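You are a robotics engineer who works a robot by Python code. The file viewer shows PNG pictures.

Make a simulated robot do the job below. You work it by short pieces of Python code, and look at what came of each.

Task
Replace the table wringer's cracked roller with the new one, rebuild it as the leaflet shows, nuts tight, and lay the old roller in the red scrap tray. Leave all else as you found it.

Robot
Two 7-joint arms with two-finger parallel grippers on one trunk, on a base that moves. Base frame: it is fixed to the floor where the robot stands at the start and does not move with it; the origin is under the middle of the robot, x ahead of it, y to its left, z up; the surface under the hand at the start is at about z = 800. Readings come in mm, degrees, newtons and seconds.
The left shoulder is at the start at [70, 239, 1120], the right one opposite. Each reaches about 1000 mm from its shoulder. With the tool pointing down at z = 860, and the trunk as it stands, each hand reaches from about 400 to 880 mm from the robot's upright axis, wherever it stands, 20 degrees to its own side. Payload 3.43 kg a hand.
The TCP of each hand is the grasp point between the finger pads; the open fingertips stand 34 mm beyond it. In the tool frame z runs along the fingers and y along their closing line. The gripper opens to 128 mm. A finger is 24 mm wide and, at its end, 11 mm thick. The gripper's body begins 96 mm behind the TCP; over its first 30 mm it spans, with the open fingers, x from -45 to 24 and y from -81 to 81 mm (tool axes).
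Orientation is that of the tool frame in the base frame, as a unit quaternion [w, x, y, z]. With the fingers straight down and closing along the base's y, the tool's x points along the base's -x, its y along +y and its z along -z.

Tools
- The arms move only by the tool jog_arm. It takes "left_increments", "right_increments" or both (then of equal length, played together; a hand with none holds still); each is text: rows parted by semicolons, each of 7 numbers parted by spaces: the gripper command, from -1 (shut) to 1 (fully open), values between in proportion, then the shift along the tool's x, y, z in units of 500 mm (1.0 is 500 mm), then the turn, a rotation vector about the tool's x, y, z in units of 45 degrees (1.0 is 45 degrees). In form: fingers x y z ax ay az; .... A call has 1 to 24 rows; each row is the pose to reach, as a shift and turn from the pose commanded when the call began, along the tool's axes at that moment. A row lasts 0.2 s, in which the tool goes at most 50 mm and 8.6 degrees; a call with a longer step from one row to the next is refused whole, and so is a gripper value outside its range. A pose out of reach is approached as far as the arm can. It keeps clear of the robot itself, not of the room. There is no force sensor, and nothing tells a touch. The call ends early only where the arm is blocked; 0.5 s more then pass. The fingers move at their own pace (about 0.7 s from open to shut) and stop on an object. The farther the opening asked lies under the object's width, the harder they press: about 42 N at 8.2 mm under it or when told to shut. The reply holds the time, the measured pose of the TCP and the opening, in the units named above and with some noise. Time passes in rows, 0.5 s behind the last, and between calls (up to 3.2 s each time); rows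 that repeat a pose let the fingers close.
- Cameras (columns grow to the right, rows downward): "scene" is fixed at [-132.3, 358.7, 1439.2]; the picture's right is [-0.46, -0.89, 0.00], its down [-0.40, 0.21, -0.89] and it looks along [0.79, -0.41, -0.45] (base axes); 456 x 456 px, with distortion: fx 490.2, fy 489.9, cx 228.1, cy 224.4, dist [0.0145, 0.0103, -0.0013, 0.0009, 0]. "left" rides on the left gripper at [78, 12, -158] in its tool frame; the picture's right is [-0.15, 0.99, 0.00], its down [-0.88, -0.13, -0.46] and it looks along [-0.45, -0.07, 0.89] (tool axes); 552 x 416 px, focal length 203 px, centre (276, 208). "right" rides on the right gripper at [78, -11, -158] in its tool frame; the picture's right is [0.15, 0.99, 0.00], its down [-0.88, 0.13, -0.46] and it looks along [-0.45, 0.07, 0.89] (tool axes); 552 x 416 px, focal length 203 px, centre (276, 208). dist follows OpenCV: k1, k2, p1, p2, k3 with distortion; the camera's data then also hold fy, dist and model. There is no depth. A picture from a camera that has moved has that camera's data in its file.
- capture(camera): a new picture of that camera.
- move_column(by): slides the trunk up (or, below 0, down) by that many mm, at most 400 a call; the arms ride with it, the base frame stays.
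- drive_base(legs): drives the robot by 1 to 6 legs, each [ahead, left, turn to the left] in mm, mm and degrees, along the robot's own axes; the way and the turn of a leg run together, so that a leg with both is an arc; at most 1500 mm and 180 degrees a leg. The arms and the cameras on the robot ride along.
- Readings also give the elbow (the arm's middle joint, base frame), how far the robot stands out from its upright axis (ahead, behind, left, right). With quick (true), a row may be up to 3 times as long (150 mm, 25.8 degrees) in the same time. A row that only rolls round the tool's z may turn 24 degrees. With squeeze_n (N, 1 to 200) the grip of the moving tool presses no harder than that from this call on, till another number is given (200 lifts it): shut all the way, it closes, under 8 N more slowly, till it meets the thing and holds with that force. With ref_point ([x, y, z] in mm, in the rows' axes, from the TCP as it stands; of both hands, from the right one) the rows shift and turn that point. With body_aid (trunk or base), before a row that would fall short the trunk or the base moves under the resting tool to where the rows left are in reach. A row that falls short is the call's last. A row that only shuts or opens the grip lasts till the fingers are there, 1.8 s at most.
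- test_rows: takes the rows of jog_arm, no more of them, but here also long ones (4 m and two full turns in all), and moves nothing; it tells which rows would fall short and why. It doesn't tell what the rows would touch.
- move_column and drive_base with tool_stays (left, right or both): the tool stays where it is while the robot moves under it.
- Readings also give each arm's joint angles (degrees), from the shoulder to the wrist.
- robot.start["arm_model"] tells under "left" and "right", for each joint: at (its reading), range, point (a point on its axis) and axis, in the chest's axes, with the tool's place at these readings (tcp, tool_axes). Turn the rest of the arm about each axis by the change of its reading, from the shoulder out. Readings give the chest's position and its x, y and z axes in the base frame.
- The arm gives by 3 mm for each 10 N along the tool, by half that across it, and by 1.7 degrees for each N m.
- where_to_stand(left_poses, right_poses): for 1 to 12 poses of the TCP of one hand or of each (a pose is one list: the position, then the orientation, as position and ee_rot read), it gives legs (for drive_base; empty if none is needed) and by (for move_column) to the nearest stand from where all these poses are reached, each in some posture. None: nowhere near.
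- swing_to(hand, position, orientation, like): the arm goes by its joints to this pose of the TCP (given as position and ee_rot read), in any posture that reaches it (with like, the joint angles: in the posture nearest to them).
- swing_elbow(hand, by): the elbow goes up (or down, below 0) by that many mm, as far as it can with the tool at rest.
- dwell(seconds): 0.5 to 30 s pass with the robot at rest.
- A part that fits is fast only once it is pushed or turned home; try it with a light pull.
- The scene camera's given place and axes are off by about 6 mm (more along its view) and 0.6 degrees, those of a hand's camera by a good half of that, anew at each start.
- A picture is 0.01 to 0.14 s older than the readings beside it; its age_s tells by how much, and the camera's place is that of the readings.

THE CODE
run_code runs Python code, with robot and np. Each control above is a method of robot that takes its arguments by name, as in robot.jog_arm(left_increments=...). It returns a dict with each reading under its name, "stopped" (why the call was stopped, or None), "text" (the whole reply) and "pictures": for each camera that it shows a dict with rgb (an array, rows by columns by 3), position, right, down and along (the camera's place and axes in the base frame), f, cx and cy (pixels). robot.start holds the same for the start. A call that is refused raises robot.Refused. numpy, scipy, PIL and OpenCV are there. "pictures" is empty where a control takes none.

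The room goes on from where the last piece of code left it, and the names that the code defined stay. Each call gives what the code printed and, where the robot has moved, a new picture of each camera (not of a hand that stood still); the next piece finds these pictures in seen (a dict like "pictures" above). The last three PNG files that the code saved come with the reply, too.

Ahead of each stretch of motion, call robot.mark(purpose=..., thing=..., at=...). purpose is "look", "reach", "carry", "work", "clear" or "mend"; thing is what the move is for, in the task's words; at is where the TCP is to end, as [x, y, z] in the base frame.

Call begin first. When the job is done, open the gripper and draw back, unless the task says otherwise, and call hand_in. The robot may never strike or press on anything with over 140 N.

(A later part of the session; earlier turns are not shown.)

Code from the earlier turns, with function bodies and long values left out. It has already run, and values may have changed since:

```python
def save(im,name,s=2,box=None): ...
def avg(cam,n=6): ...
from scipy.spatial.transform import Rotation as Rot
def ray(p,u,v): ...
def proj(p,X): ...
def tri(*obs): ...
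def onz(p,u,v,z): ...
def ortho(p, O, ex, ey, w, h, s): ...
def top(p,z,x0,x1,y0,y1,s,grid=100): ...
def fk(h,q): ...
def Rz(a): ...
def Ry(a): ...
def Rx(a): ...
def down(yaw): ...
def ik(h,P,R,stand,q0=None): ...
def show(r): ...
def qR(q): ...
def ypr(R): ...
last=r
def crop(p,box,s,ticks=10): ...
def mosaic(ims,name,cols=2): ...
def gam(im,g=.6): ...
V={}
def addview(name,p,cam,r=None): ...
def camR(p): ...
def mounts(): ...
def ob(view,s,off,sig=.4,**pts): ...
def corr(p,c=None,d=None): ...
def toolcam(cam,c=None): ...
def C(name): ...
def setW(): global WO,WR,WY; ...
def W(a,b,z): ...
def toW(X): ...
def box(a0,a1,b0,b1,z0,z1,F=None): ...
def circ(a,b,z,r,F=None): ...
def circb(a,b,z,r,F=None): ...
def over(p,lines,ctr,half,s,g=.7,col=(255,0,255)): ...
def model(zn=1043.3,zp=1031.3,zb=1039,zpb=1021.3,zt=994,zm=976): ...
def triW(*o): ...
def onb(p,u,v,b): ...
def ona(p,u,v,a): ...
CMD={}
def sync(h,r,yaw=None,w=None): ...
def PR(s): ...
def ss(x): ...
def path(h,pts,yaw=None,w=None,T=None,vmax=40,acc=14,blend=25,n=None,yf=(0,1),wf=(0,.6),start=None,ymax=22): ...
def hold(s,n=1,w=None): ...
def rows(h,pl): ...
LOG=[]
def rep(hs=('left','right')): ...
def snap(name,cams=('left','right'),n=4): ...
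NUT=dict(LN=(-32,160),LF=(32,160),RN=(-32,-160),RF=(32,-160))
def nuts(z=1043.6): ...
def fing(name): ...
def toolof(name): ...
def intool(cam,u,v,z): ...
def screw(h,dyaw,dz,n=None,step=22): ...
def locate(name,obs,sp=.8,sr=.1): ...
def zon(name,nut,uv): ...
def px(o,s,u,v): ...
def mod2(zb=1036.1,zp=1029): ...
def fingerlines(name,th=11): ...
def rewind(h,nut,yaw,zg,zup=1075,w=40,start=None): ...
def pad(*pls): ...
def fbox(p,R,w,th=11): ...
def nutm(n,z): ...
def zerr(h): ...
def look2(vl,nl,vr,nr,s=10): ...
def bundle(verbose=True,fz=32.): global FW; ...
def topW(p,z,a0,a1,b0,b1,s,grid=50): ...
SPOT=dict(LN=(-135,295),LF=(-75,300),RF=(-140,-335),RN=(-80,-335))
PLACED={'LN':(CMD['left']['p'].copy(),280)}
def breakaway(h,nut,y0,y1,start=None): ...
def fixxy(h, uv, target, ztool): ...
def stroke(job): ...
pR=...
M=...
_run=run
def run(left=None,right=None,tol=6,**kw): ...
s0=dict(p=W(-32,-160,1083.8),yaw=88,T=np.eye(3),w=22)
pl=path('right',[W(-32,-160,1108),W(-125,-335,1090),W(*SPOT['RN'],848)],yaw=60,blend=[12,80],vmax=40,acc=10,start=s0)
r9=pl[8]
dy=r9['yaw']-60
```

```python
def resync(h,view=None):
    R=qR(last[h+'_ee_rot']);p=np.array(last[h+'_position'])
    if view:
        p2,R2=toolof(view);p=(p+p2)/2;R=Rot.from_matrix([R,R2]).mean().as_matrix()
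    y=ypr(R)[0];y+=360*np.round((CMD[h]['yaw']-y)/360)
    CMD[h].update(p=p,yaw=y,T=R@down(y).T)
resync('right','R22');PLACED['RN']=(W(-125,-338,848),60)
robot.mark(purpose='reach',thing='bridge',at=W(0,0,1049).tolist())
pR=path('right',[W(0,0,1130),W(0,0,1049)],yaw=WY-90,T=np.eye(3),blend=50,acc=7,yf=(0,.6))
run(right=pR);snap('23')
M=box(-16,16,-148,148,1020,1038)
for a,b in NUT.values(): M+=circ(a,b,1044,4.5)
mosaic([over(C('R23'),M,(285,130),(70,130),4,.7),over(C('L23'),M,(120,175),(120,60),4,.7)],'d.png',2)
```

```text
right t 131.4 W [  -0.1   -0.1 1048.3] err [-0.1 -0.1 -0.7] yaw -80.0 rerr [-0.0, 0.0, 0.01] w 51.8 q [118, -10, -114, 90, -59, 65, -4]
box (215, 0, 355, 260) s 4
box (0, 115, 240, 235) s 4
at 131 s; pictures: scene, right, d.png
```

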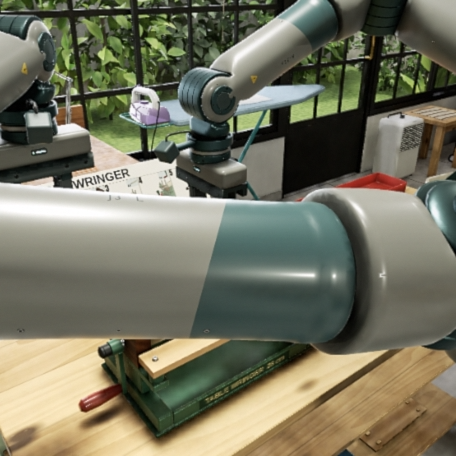

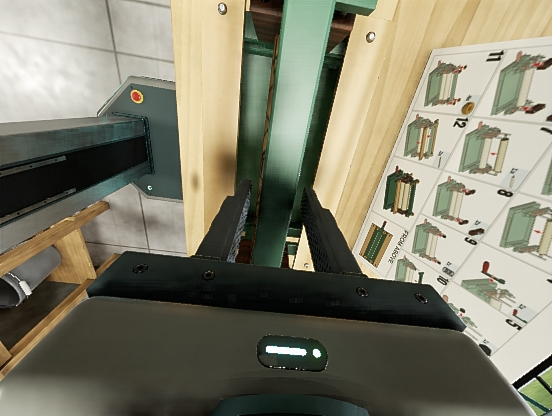

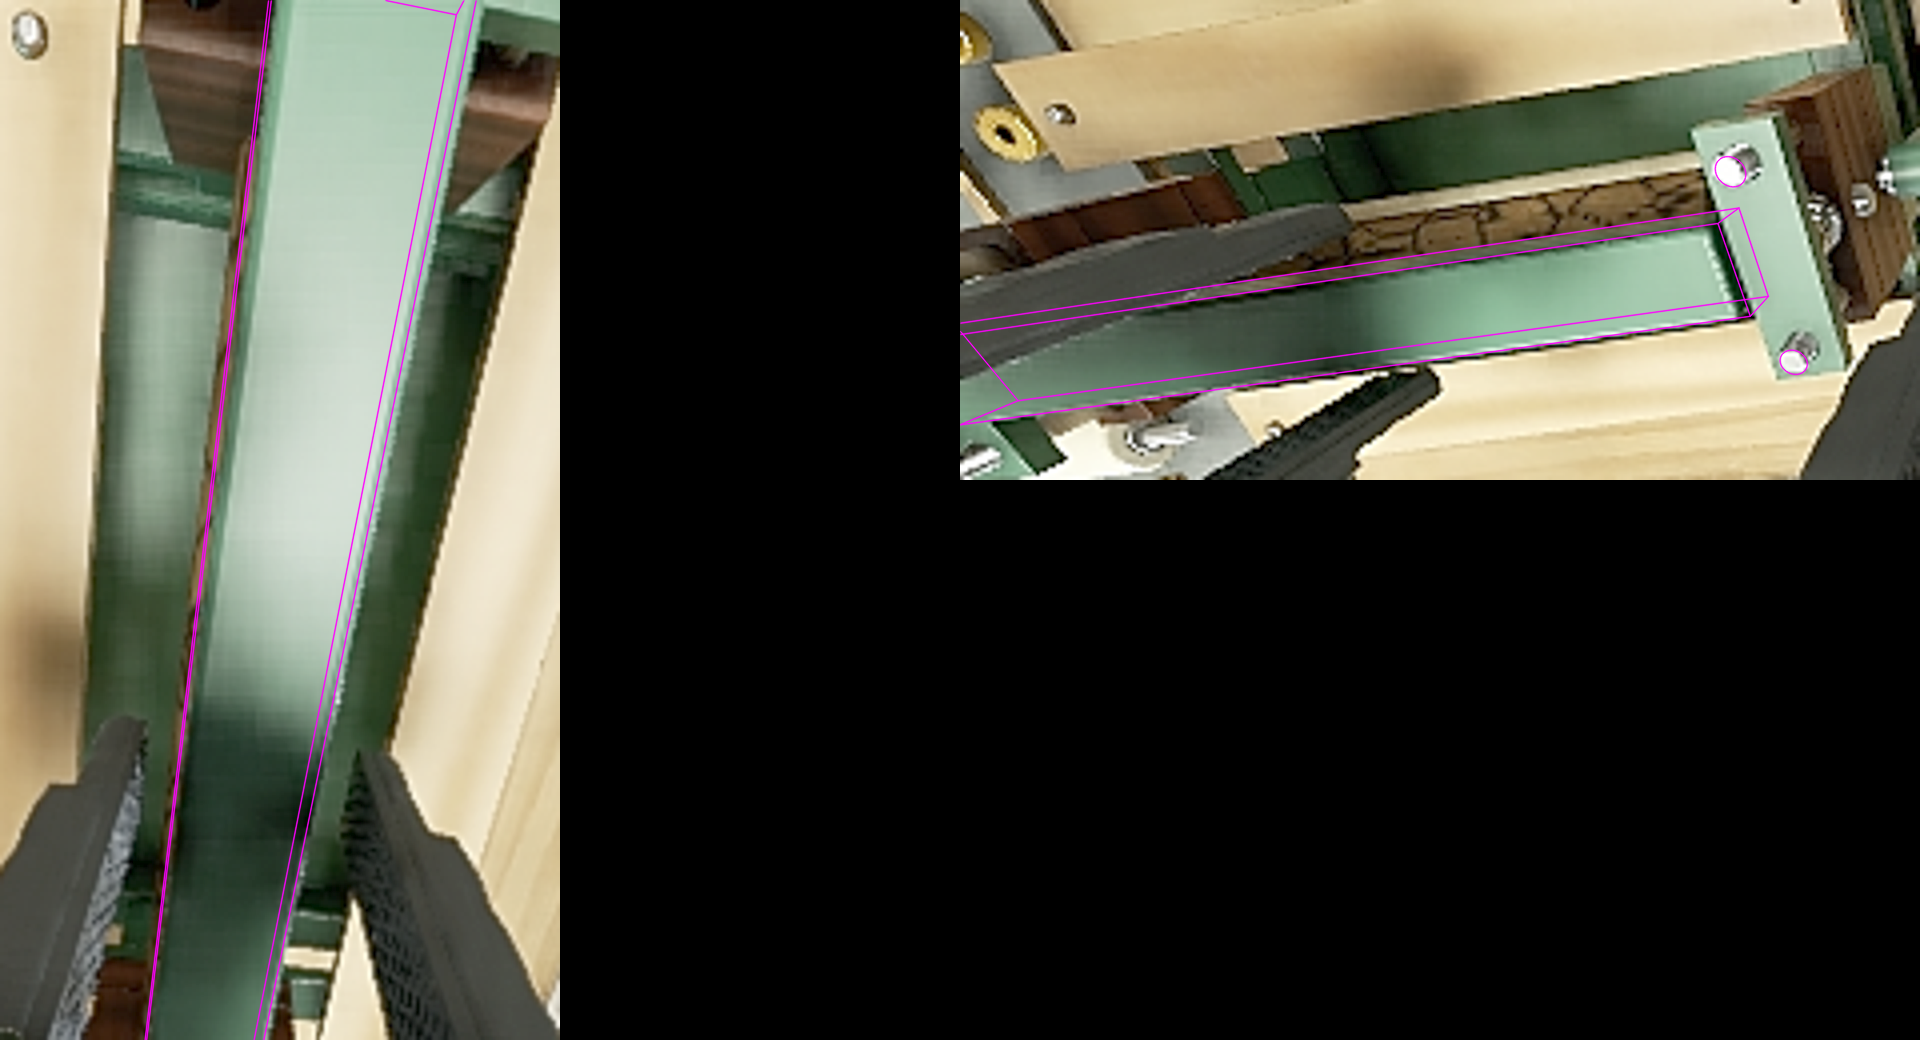

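```python
robot.mark(purpose='carry',thing='bridge to the rails on the mat',at=W(5,-494,845).tolist())
pR=hold(CMD['right'],2,w=0);pR+=path('right',[W(0,0,1049+34)],start=pR[-1],acc=4,vmax=8)
run(right=pR);print(zerr('right'));snap('24',n=8);addview('S24',avg('scene',4),'scene')
M=box(-16,16,-148,148,1054,1072)+box(-44,44,148,172,1053,1063)
for a,b in NUT.values(): M+=circ(a,b,1044,4.5)
mosaic([over(C('L24'),M,(195,180),(55,50),7,.6),over(C('R24'),M,(310,50),(70,50),7,.6)],'d.png',2)
```

```text
right t 133.7 W [   0.8   -0.8 1082. ] err [ 0.8 -0.8 -1. ] yaw -80.0 rerr [0.01, 0.16, 0.01] w 31.3 q [121, -9, -112, 89, -56, 68, -5]
-0.3943576954393393
box (140, 130, 250, 230) s 7
box (240, 0, 380, 100) s 7
at 134 s; pictures: scene, right, d.png
```

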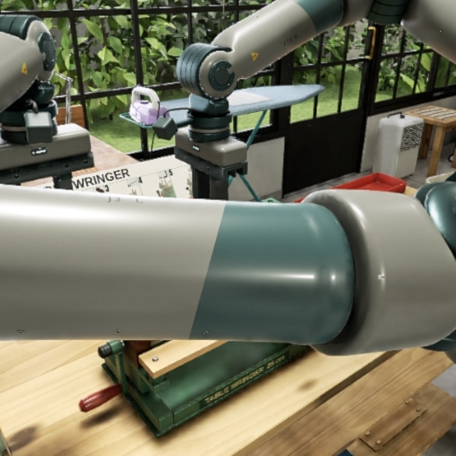

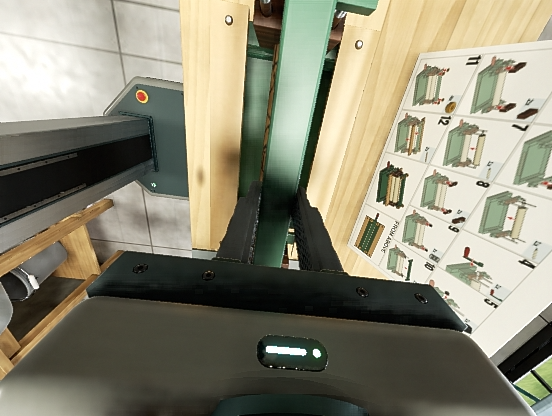

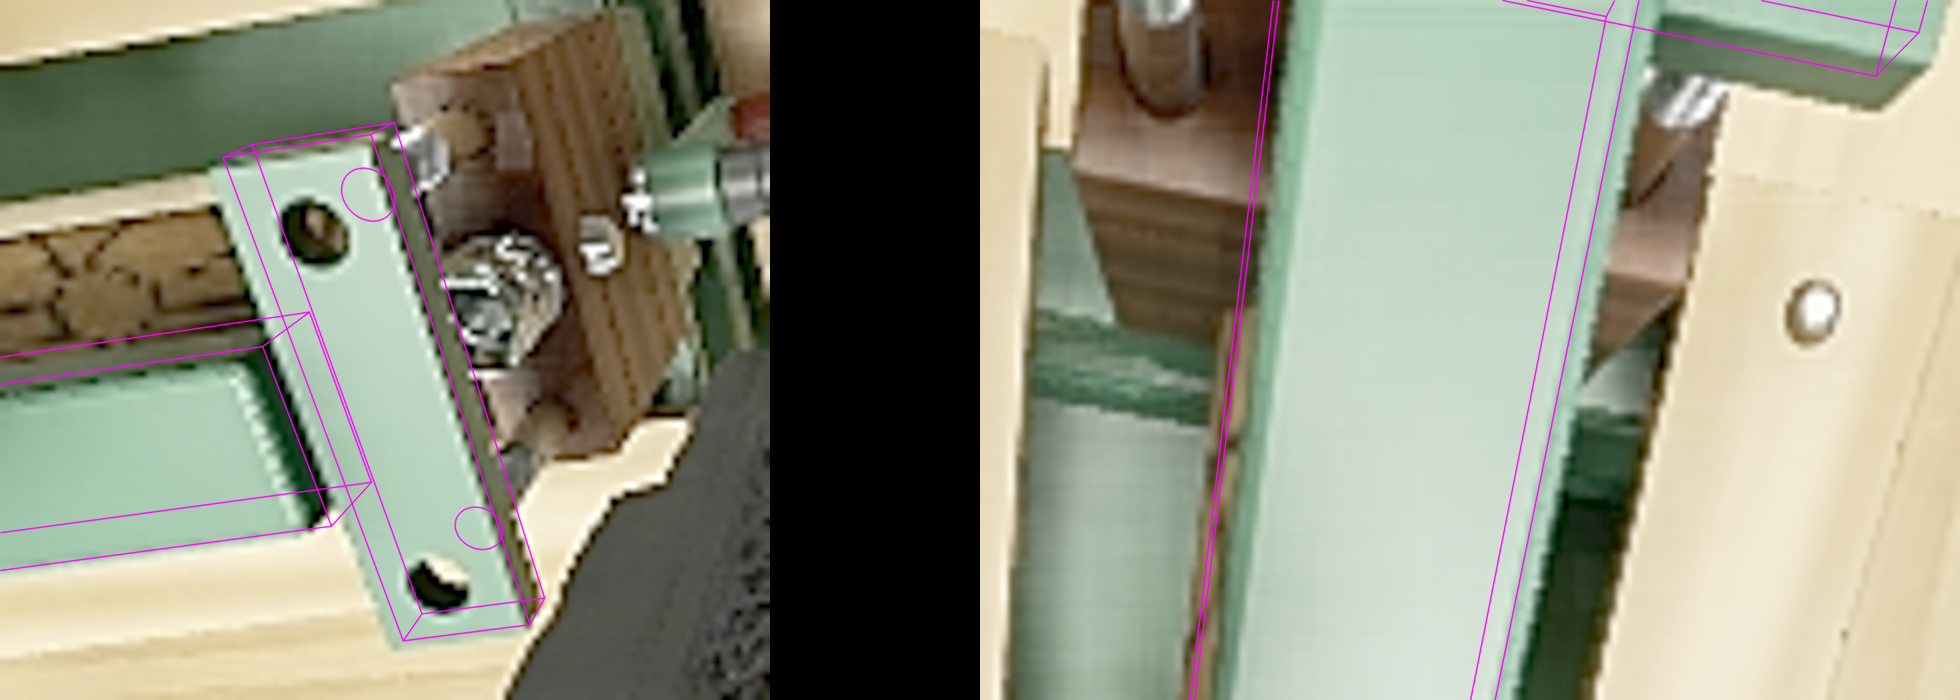

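```python
BR_PICK=dict(CMD['right'])
pR=path('right',[W(0,0,1110),W(10,-470,1105),W(10,-494,870),W(10,-494,845)],blend=[18,70,10],vmax=38,acc=8)
pL=hold(CMD['left'],7)+path('left',[W(0,160,1100),W(0,160,1070)],yaw=WY,w=38,blend=25,acc=7)
print(len(pR),len(pL))
run(pL,pR);print(zerr('right'));snap('25',n=6)
M=circ(0,160,1021,12)+circ(0,160,988,12)+box(-44,44,148,172,966,988)
for a,b in NUT.values(): M+=circ(a,b,1044,4.5)
mosaic([over(C('L25'),M,(270,165),(50,55),7,.6),gam(crop(V['R25'],(150,0,400,250),3),.7)],'d.png',2)
```

```text
24 16
left t 139.8 W [   0.8  160.8 1068.7] err [ 0.8  0.8 -1.3] yaw 10.0 rerr [-0.1, 0.12, -0.32] w 38.8 q [110, 62, -102, 121, -80, 90, -122]
right t 139.8 W [  10.7 -494.1  845.3] err [ 0.7 -0.1  0.3] yaw -80.0 rerr [0.01, 0.16, 0.01] w 31.3 q [95, 54, -122, 116, -100, 64, -27]
0.1450519709795799
box (220, 110, 320, 220) s 7
at 140 s; pictures: scene, right, left, d.png
```

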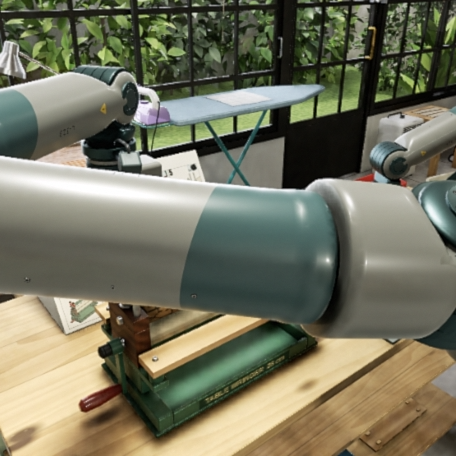

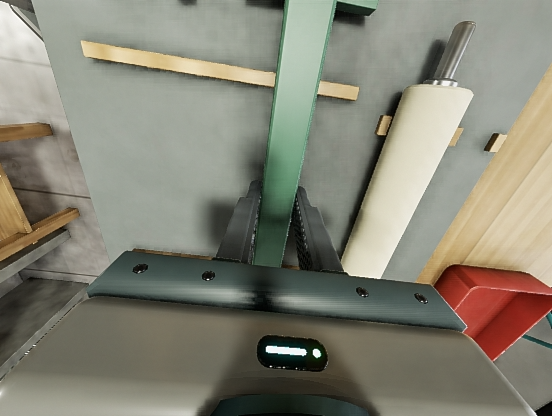

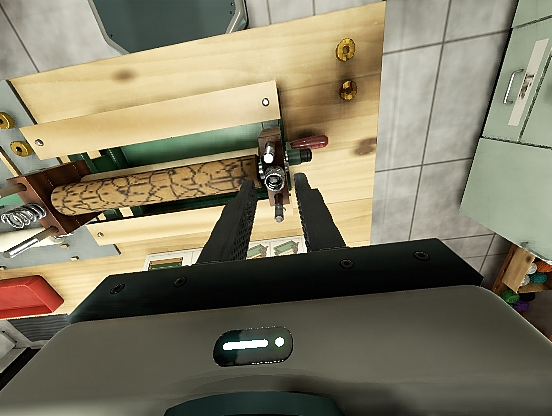

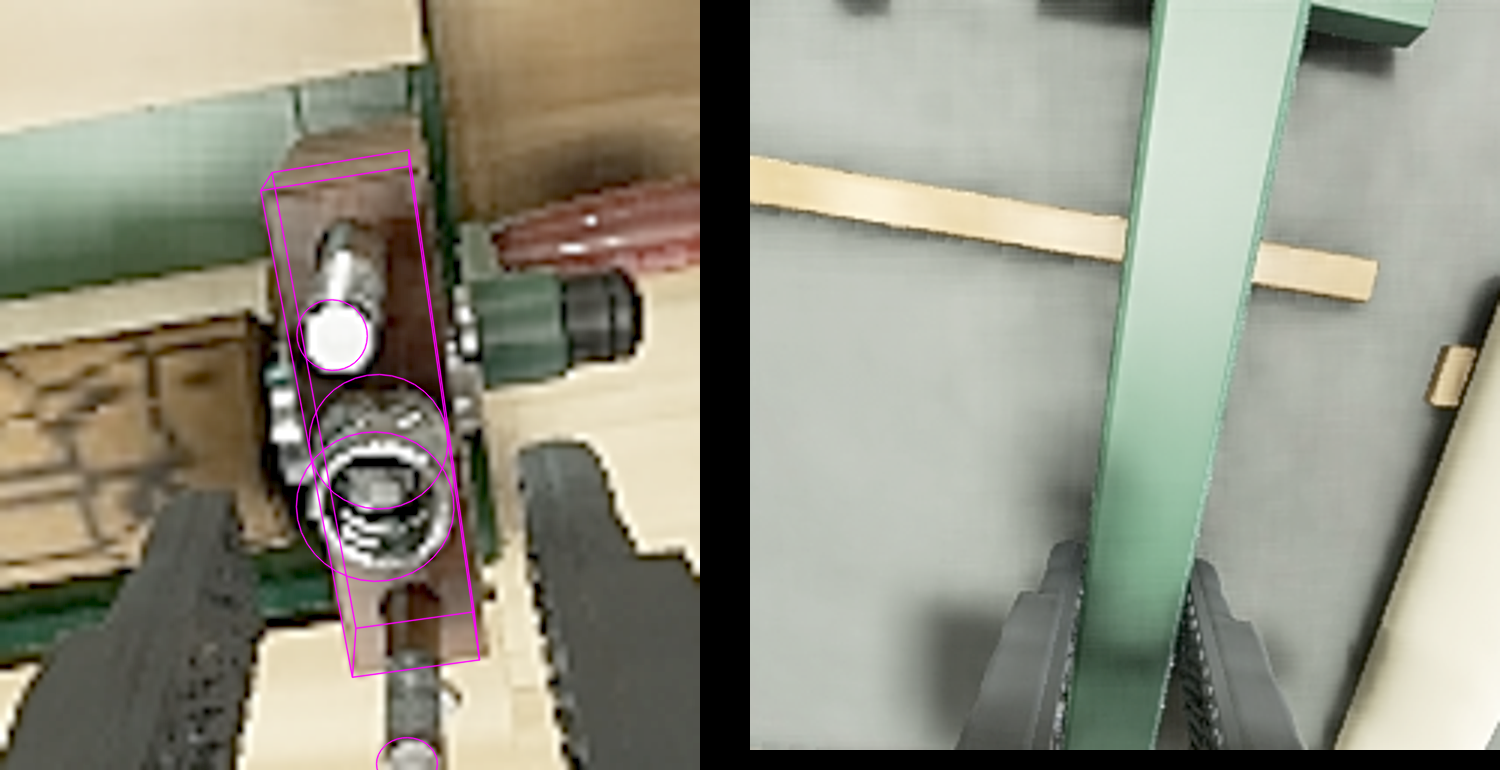

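```python
print(intool('left',220+383/7,110+503/7,1069-1019))
robot.mark(purpose='reach',thing='springs',at=W(0,-160,1036).tolist())
pR=path('right',[W(10,-494,843.5)],n=1);BR_DOWN=dict(pR[-1]);pR+=hold(pR[-1],2,w=50)
pR+=path('right',[W(10,-494,900),W(5,-400,1100),W(0,-160,1115),W(0,-160,1070)],yaw=WY,w=38,blend=[25,80,30],start=pR[-1],vmax=42,acc=10,yf=(.25,.85),wf=(.4,.7))
pL=path('left',[W(0,159.6,1036)],acc=6);pL+=hold(pL[-1],3,w=15);SPR_PICK={'left':dict(pL[-1])}
pL+=path('left',[W(0,159.6,1080)],start=pL[-1],acc=4,vmax=9)
print(len(pR),len(pL))
run(pL,pR);snap('26',n=6)
def Ms(sb,z=0):
    M=circ(0,160*sb,1019+z,10.5)+circ(0,160*sb,988+z,10.5)+box(-44,44,148*sb,172*sb,966,988)
    for a,b in NUT.values(): M+=circ(a,b,1044,4.5)
    return M
mosaic([over(C('L26'),Ms(1,44),(275,170),(45,55),7,.6),over(C('R26'),Ms(-1),(280,170),(45,55),7,.6)],'d.png',2)
```

```text
[ 0.  -0.4 50. ]
20 16
left t 145.2 W [  -0.2  160.2 1080.5] err [-0.2  0.6  0.5] yaw 10.0 rerr [-0.09, 0.24, -0.32] w 22.1 q [111, 62, -102, 121, -78, 91, -122]
right t 145.2 W [  -0.1 -159.4 1070.4] err [-0.1  0.6  0.4] yaw 10.0 rerr [0.01, 0.11, -0.1] w 38.0 q [108, 15, -100, 110, -75, 80, -88]
box (230, 115, 320, 225) s 7
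box (235, 115, 325, 225) s 7
at 145 s; pictures: scene, right, left, d.png
```

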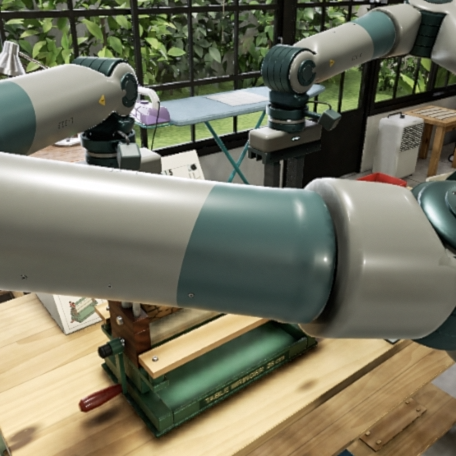

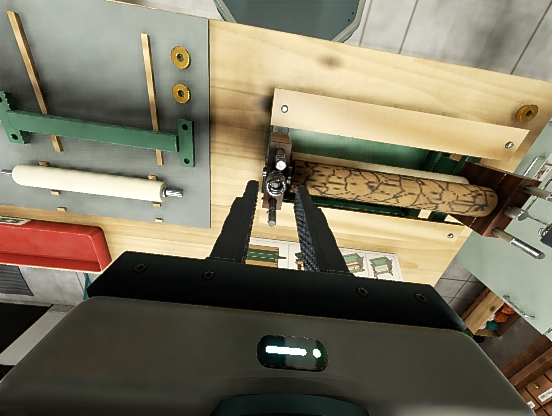

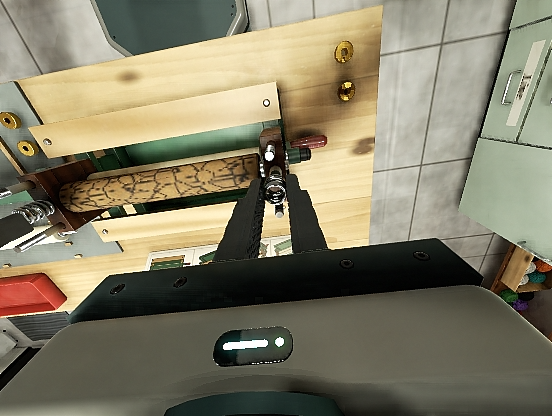

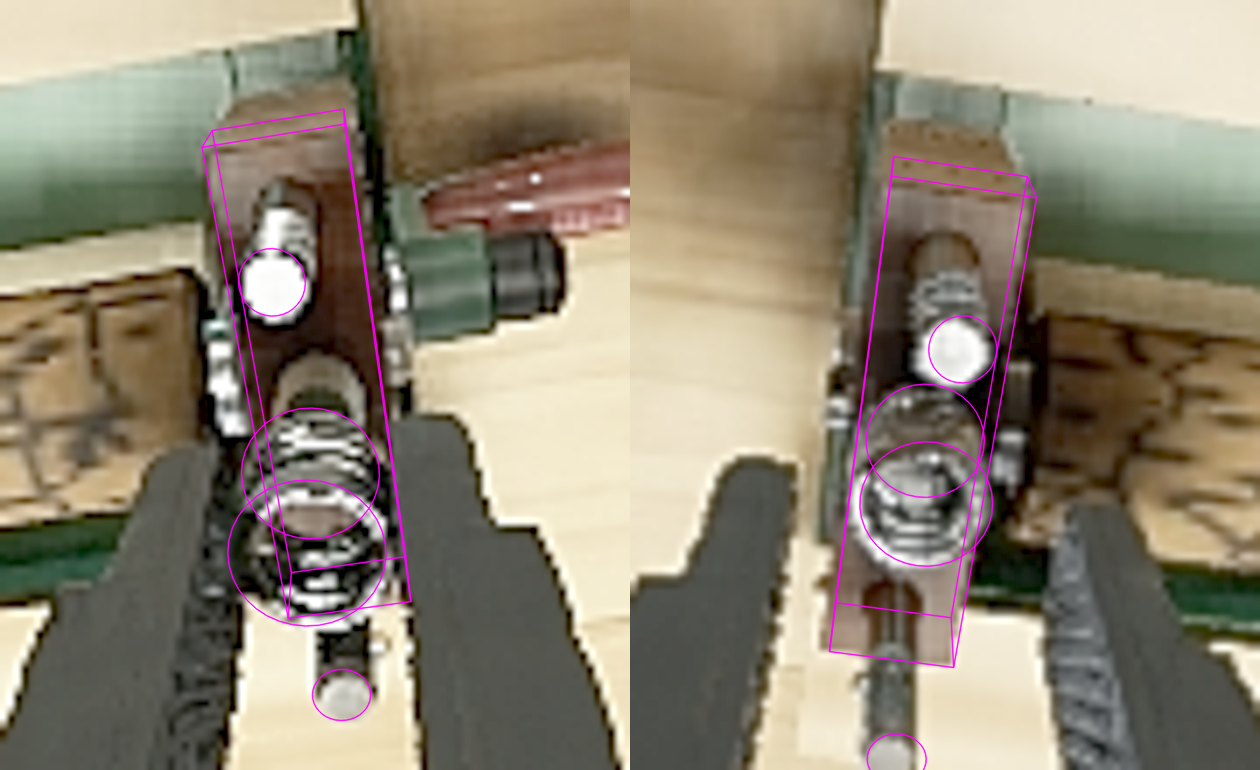

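```python
SPOT.update(SL=(70,300),SR=(-80,-455),BL=(165,285),BR=(120,-252))
robot.mark(purpose='carry',thing='springs to the table and mat',at=W(*SPOT['SL'],848).tolist())
pL=path('left',[W(0,159.6,1092),W(60,300,1085),W(*SPOT['SL'],848)],blend=[8,70],vmax=36,acc=8)
pR=path('right',[W(0,-160.3,1036)],acc=6);pR+=hold(pR[-1],3,w=15);SPR_PICK['right']=dict(pR[-1])
pR+=path('right',[W(0,-160.3,1080)],start=pR[-1],acc=4,vmax=9)
run(pL,pR);print(zerr('left'));snap('27',n=6);PLACED['SL']=(CMD['left']['p'].copy(),WY)
mosaic([gam(crop(V['R26'],(155,35,210,115),8),.7),gam(crop(V['R26'],(470,150,552,265),6),.6),gam(crop(V['L27'],(240,150,310,220),7),.7)],'d.png',3)
```

```text
left t 148.9 W [ 68.4 299.7 848.9] err [-1.6 -0.3  0.9] yaw 10.0 rerr [0.02, 0.23, -0.45] w 22.1 q [89, 64, -112, 96, -93, 68, -148]
right t 148.9 W [   0.3 -161.9 1080. ] err [ 0.3 -1.6  0. ] yaw 10.0 rerr [-0.1, 0.12, -0.1] w 22.2 q [109, 15, -99, 110, -74, 81, -88]
1.3973238112953368
at 149 s; pictures: scene, right, left, d.png
```

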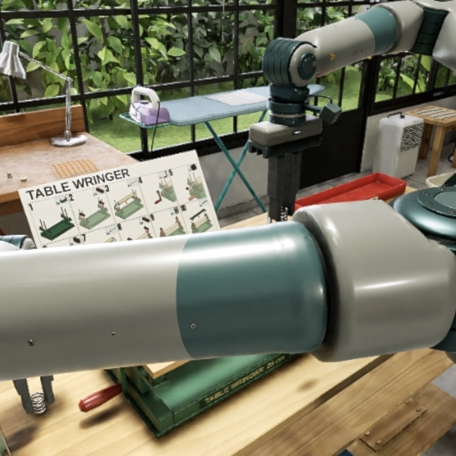

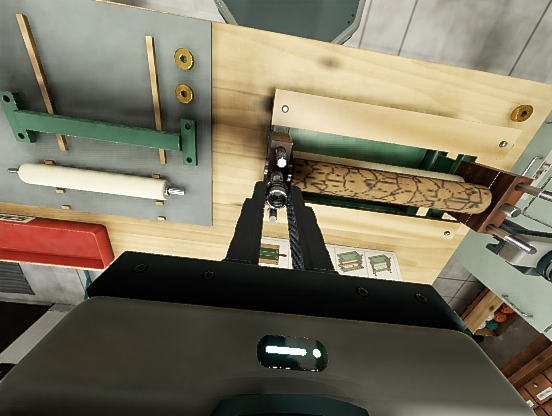

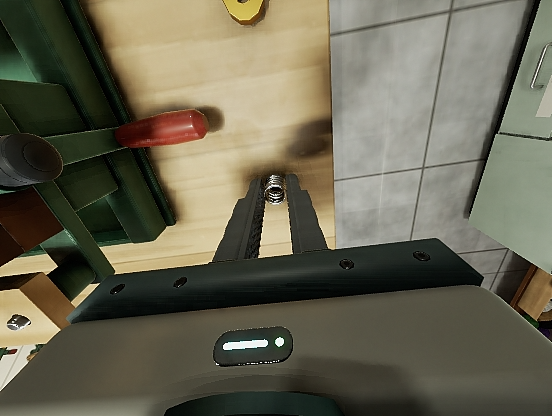

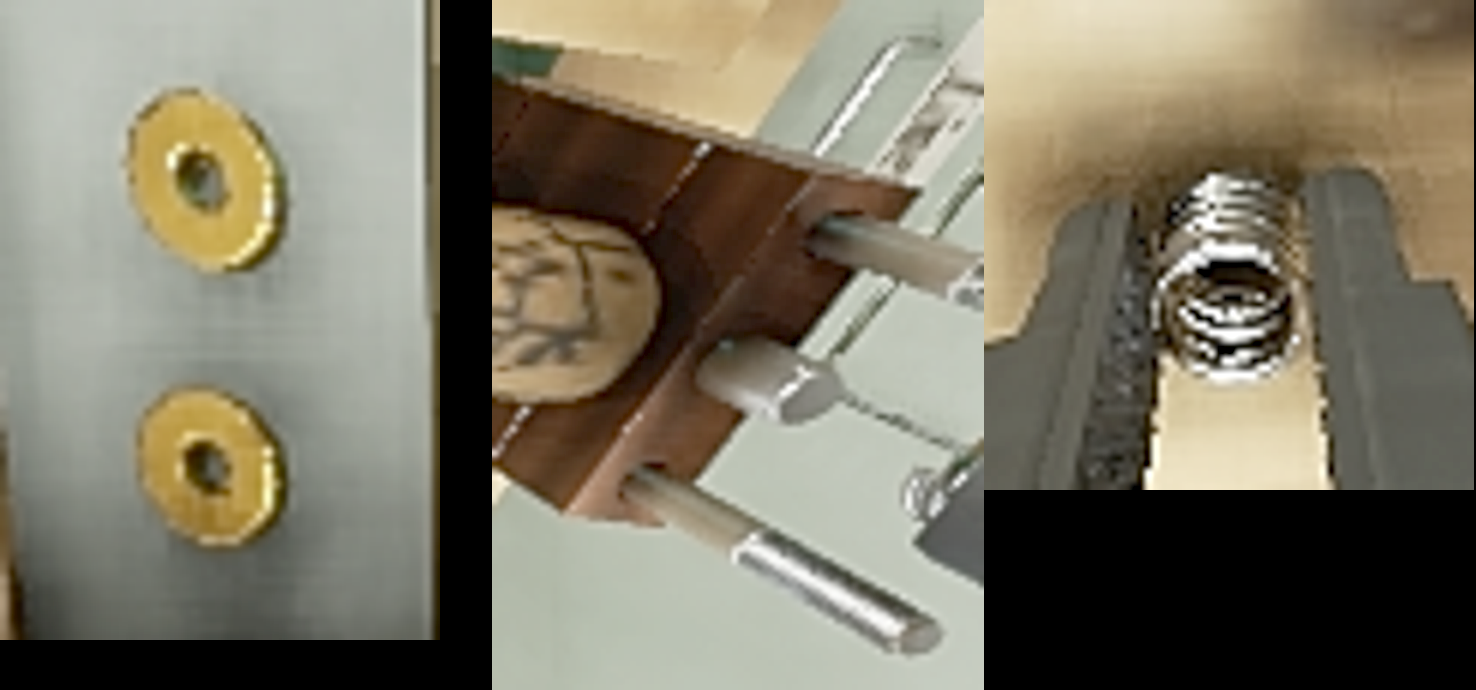

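```python
robot.mark(purpose='carry',thing='spring (right) to the mat; left hand to top block',at=W(*SPOT['SR'],854).tolist())
pR=path('right',[W(0,-160.3,1092),W(-70,-450,1075),W(*SPOT['SR'],854)],blend=[8,90],vmax=38,acc=8)
pL=hold(CMD['left'],2,w=38)
pL+=path('left',[W(70,300,900),W(60,290,1085),W(0,160,1100),W(0,160,1050)],yaw=WY+90,w=106,blend=[15,70,30],start=pL[-1],vmax=40,acc=10,yf=(.25,.8),wf=(.3,.7))
print(len(pL),len(pR))
run(pL,pR);print(zerr('right'));snap('28',n=6);PLACED['SR']=(CMD['right']['p'].copy(),WY)
def Mb(sb,z=0):
    M=box(-44,44,148*sb,172*sb,966+z,988+z)+circ(0,160*sb,1010+z,6.5)
    for a,b in NUT.values(): M+=circ(a,b,1044,4.5)
    return M
mosaic([over(C('L28'),Mb(1),(275,175),(75,45),8,.6)],'d.png',1)
```

```text
16 18
left t 153.2 W [   0.6  159.6 1050.2] err [ 0.6 -0.4  0.2] yaw 100.0 rerr [-0.06, 0.25, -0.15] w 106.5 q [109, 62, -106, 122, -82, 86, -32]
right t 153.2 W [ -79.6 -455.5  857.7] err [ 0.4 -0.5  3.7] yaw 10.0 rerr [0.01, 0.11, -0.1] w 22.2 q [87, 58, -114, 133, -110, 72, -101]
3.4699143365651253
box (200, 130, 350, 220) s 8
at 153 s; pictures: scene, right, left, d.png
```

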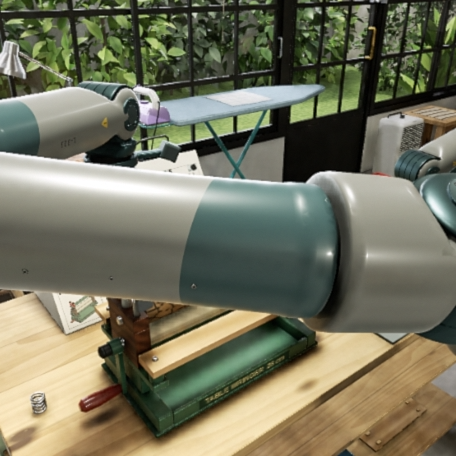

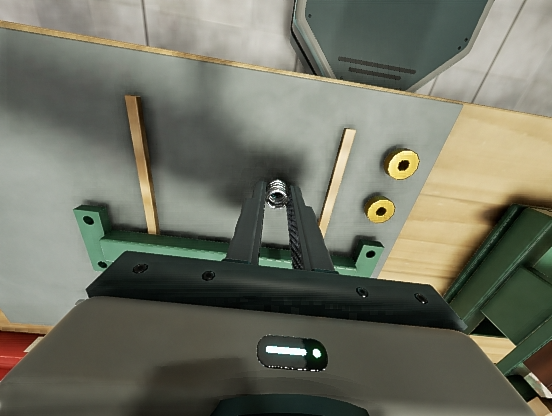

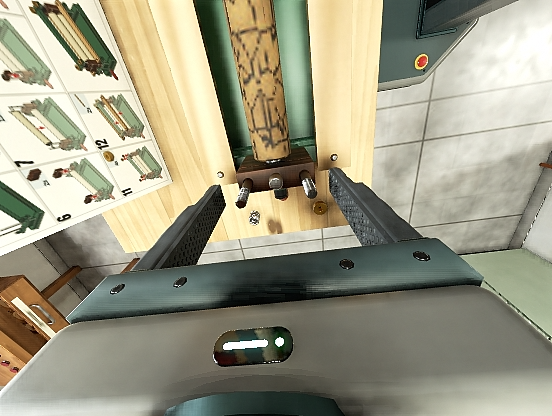

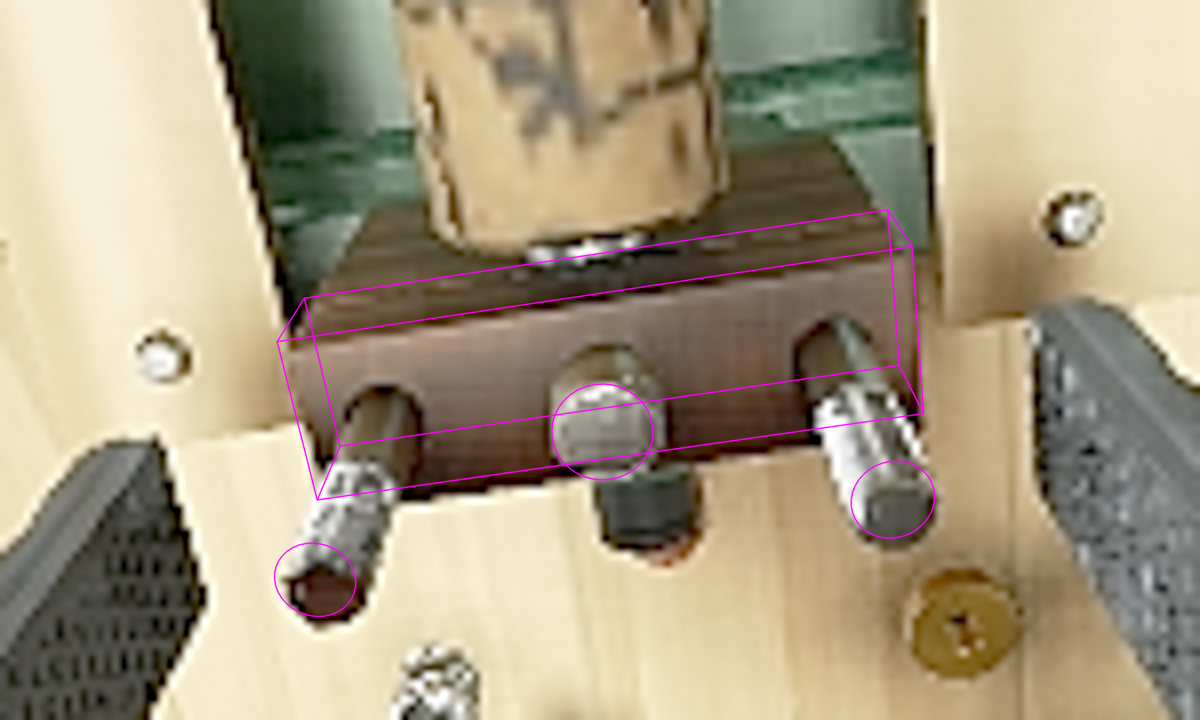

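```python
def postfix(h,uvN,uvF,sb,zpost=1044.,apply=1.):
    zt=CMD[h]['p'][2]-zpost;A=intool(h,*uvN,zt);B=intool(h,*uvF,zt);R=PR(CMD[h])
    mid=R@((A+B)/2);d=R@(B-A);ang=np.degrees(np.arctan2(d[1],d[0]))-WY
    e=W(0,160*sb,0)-mid-CMD[h]['p'];e[2]=0
    print(h,'len %.1f'%np.linalg.norm(d),'true-cmd',e@WR,'yaw true-cmd %.2f'%-ang)
    CMD[h]['p']=CMD[h]['p']+e*apply;return e,-ang
postfix('left',(311.9,193.75),(240.25,204),1,apply=.7)
robot.mark(purpose='reach',thing='top bearing blocks',at=W(0,160,1004).tolist())
pL=path('left',[W(0,160,1004)],acc=6);pL+=hold(pL[-1],3,w=70);BLK_PICK={'left':dict(pL[-1])}
pL+=path('left',[W(0,160,1004+88)],start=pL[-1],acc=4,vmax=12)
pR=hold(CMD['right'],2,w=38)
pR+=path('right',[W(-80,-455,905),W(-55,-420,1085),W(0,-160,1105),W(0,-160,1050)],yaw=WY-90,w=106,blend=[15,80,30],start=pR[-1],vmax=42,acc=10,yf=(.25,.8),wf=(.3,.7))
print(len(pL),len(pR))
run(pL,pR);print(zerr('left'));snap('29',n=6)
mosaic([over(C('L29'),Mb(1,88),(275,180),(75,40),7,.6),over(C('R29'),Mb(-1),(275,180),(75,40),7,.6)],'d.png',1)
```

```text
left len 64.0 true-cmd [ 0.8 -0.2  0. ] yaw true-cmd -0.50
20 19
left t 158.2 W [  -0.1  159.8 1091.5] err [-0.1 -0.2 -0.5] yaw 100.0 rerr [-0.06, 0.25, -0.15] w 86.9 q [113, 62, -104, 121, -77, 90, -32]
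right t 158.2 W [   1.2 -161.5 1049.2] err [ 1.2 -1.5 -0.8] yaw -80.0 rerr [-0.06, 0.25, 0.34] w 106.1 q [109, 14, -105, 110, -76, 75, 1]
-0.18591759144942444
box (200, 140, 350, 220) s 7
box (200, 140, 350, 220) s 7
at 158 s; pictures: scene, right, left, d.png
```

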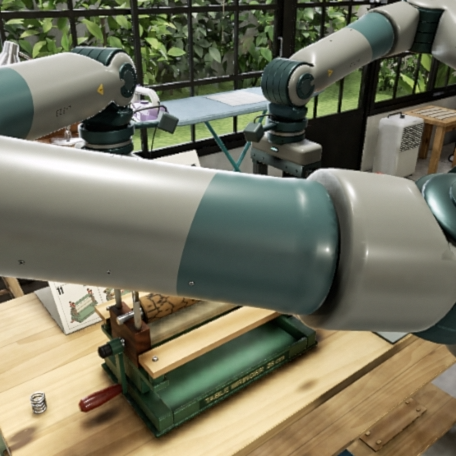

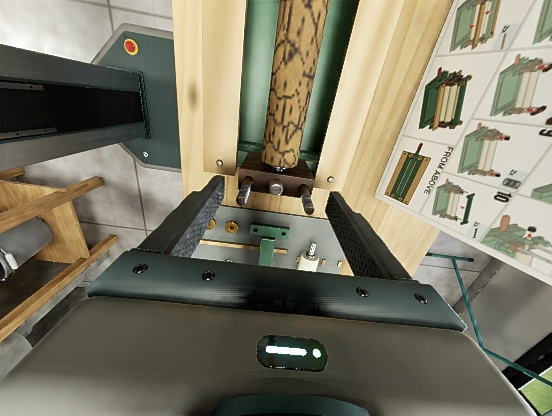

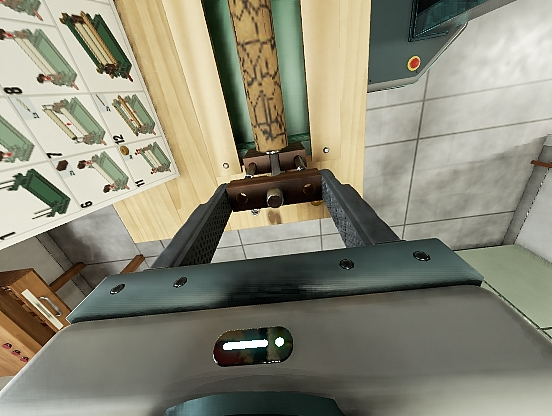

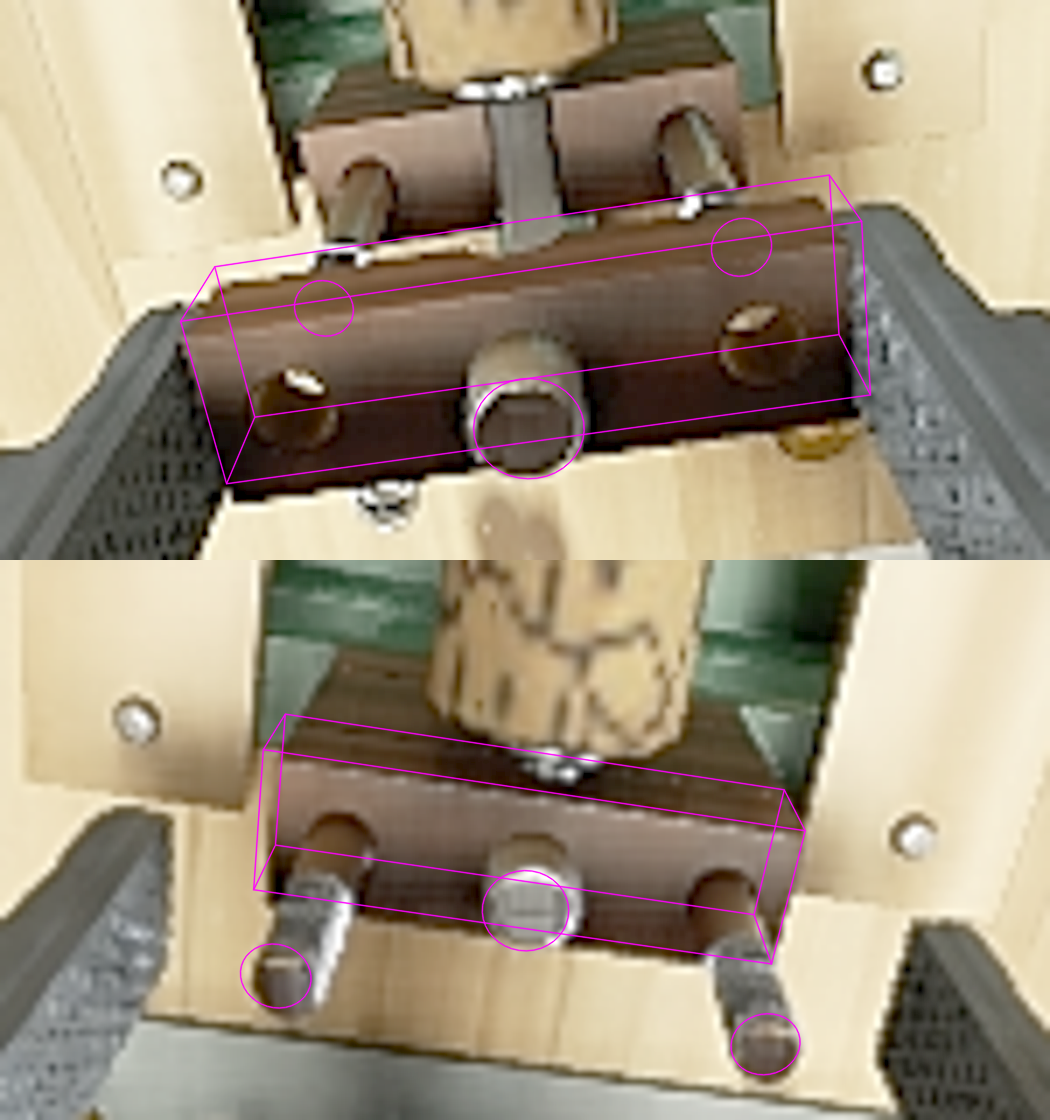

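```python
postfix('right',(240.6,200.3),(309.3,209.7),-1,apply=.7)
robot.mark(purpose='carry',thing='top bearing blocks to the table',at=W(*SPOT['BL'],839).tolist())
pR=path('right',[W(0,-160,1004)],acc=6);pR+=hold(pR[-1],3,w=70);BLK_PICK['right']=dict(pR[-1])
pR+=path('right',[W(0,-160,1004+88)],start=pR[-1],acc=4,vmax=12)
pL=path('left',[W(0,160,1102),W(155,285,1095),W(*SPOT['BL'],860),W(*SPOT['BL'],838.5)],blend=[8,70,8],vmax=34,acc=7)
print(len(pL),len(pR))
run(pL,pR);print(zerr('left'),zerr('right'));snap('30',n=6);PLACED['BL']=(CMD['left']['p'].copy(),WY+90)
mosaic([gam(crop(V['L30'],(200,140,350,220),7),.6),over(C('R30'),Mb(-1,88),(275,180),(75,40),7,.6)],'d.png',1)
```

```text
right len 63.2 true-cmd [ 1.6 -0.7  0. ] yaw true-cmd 0.29
18 20
left t 162.6 W [164.4 284.2 839.1] err [-0.6 -0.8  0.6] yaw 100.0 rerr [-0.05, 0.41, -0.15] w 86.9 q [87, 51, -111, 76, -86, 67, -66]
right t 162.6 W [  -1.1 -159.8 1091.5] err [-1.1  0.2 -0.5] yaw -80.0 rerr [-0.0, 0.0, 0.01] w 86.6 q [112, 15, -102, 110, -71, 78, 1]
0.8016826087275604 -0.46859056704943214
box (200, 140, 350, 220) s 7
at 163 s; pictures: scene, right, left, d.png
```

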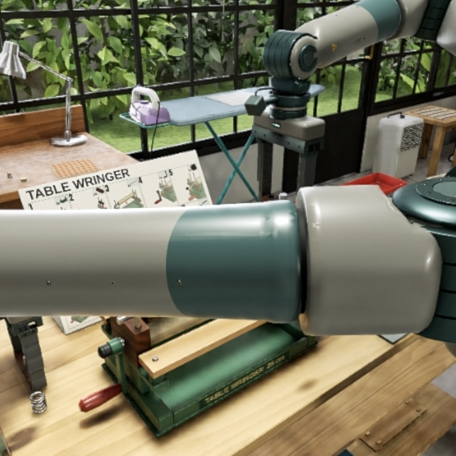

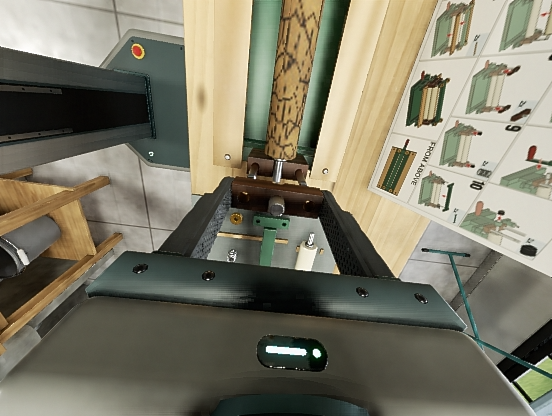

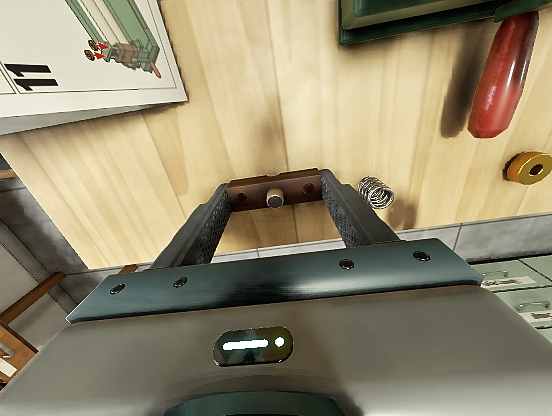

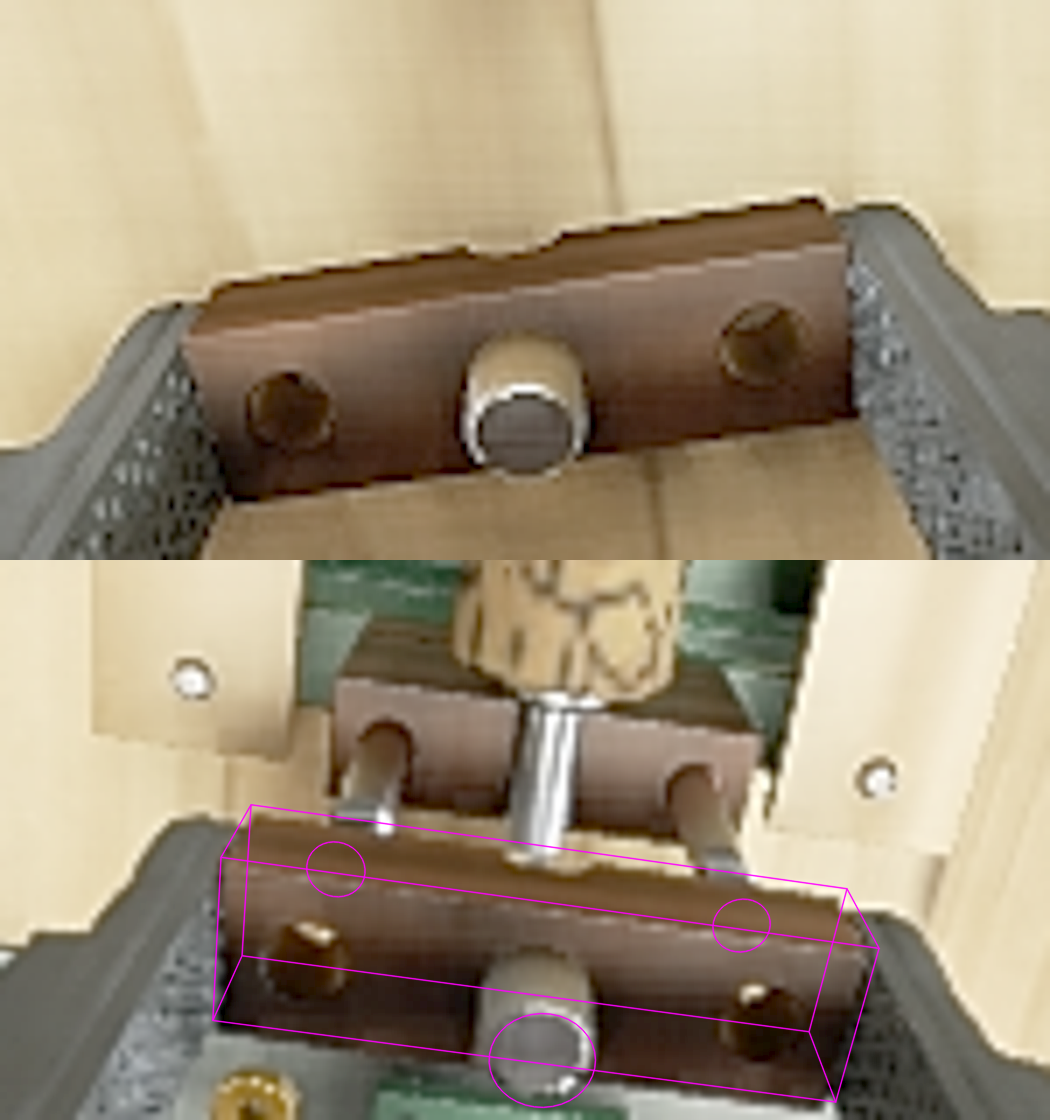

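```python
pR=path('right',[W(0,-160,1102),W(112,-252,1095),W(*SPOT['BR'],860),W(*SPOT['BR'],839.5)],blend=[8,55,8],vmax=34,acc=7)
run(right=pR);print(zerr('right'));snap('31',['right'],6);PLACED['BR']=(CMD['right']['p'].copy(),WY-90)
mosaic([gam(crop(V['R31'],(200,140,350,230),5),.6)],'d.png',1)
```

```text
right t 166.5 W [ 120.3 -252.2  841.2] err [ 0.3 -0.2  1.7] yaw -80.0 rerr [-0.25, -0.06, 0.01] w 86.6 q [90, 20, -115, 91, -91, 65, -18]
1.035259504052874
at 166 s; pictures: scene, right, d.png
```

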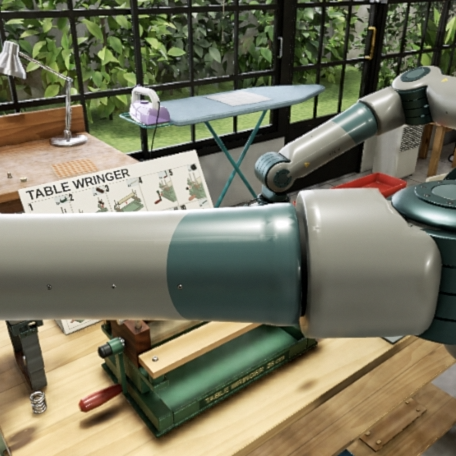

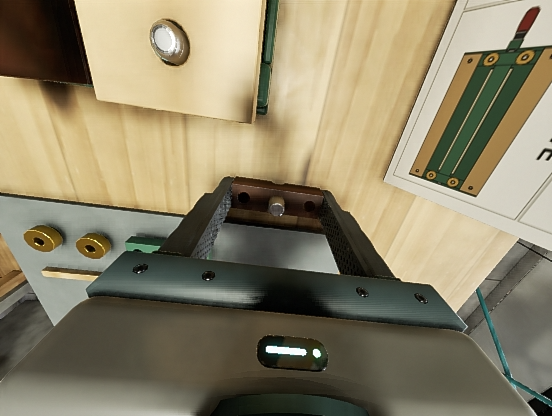

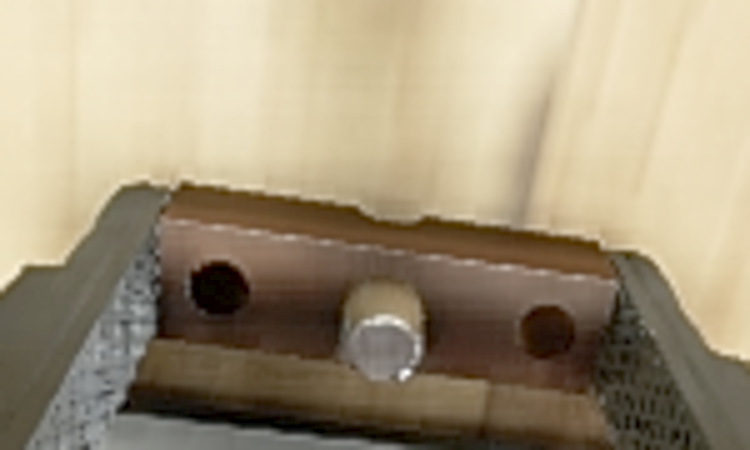

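```python
robot.mark(purpose='reach',thing='cracked roller',at=W(0,0,990).tolist())
pR=hold(CMD['right'],2,w=104)
pR+=path('right',[W(120,-252,1105),W(0,0,1105),W(0,0,990)],w=62,blend=[45,55],start=pR[-1],vmax=40,acc=9,wf=(.3,.6))
print(len(pR));run(right=pR);snap('32',['right'],6)
def roller(a,b,z,r=22):
    M=circb(a,b+140,z,r)+circb(a,b-140,z,r)+circb(a,b+178,z,6)+circb(a,b-178,z,6)
    M+=[np.array([W(a+s*r,b-140,z),W(a+s*r,b+140,z)]) for s in(-1,1)]
    return M
mosaic([over(C('R32'),roller(0,0,966),(285,135),(75,135),4,.7)],'d.png',1)
```

```text
22
right t 171.7 W [ -1.7   1.2 991. ] err [-1.7  1.2  1. ] yaw -80.0 rerr [-0.09, -0.07, 0.01] w 62.0 q [103, -8, -106, 90, -77, 72, 4]
box (210, 0, 360, 270) s 4
at 172 s; pictures: scene, right, d.png
```

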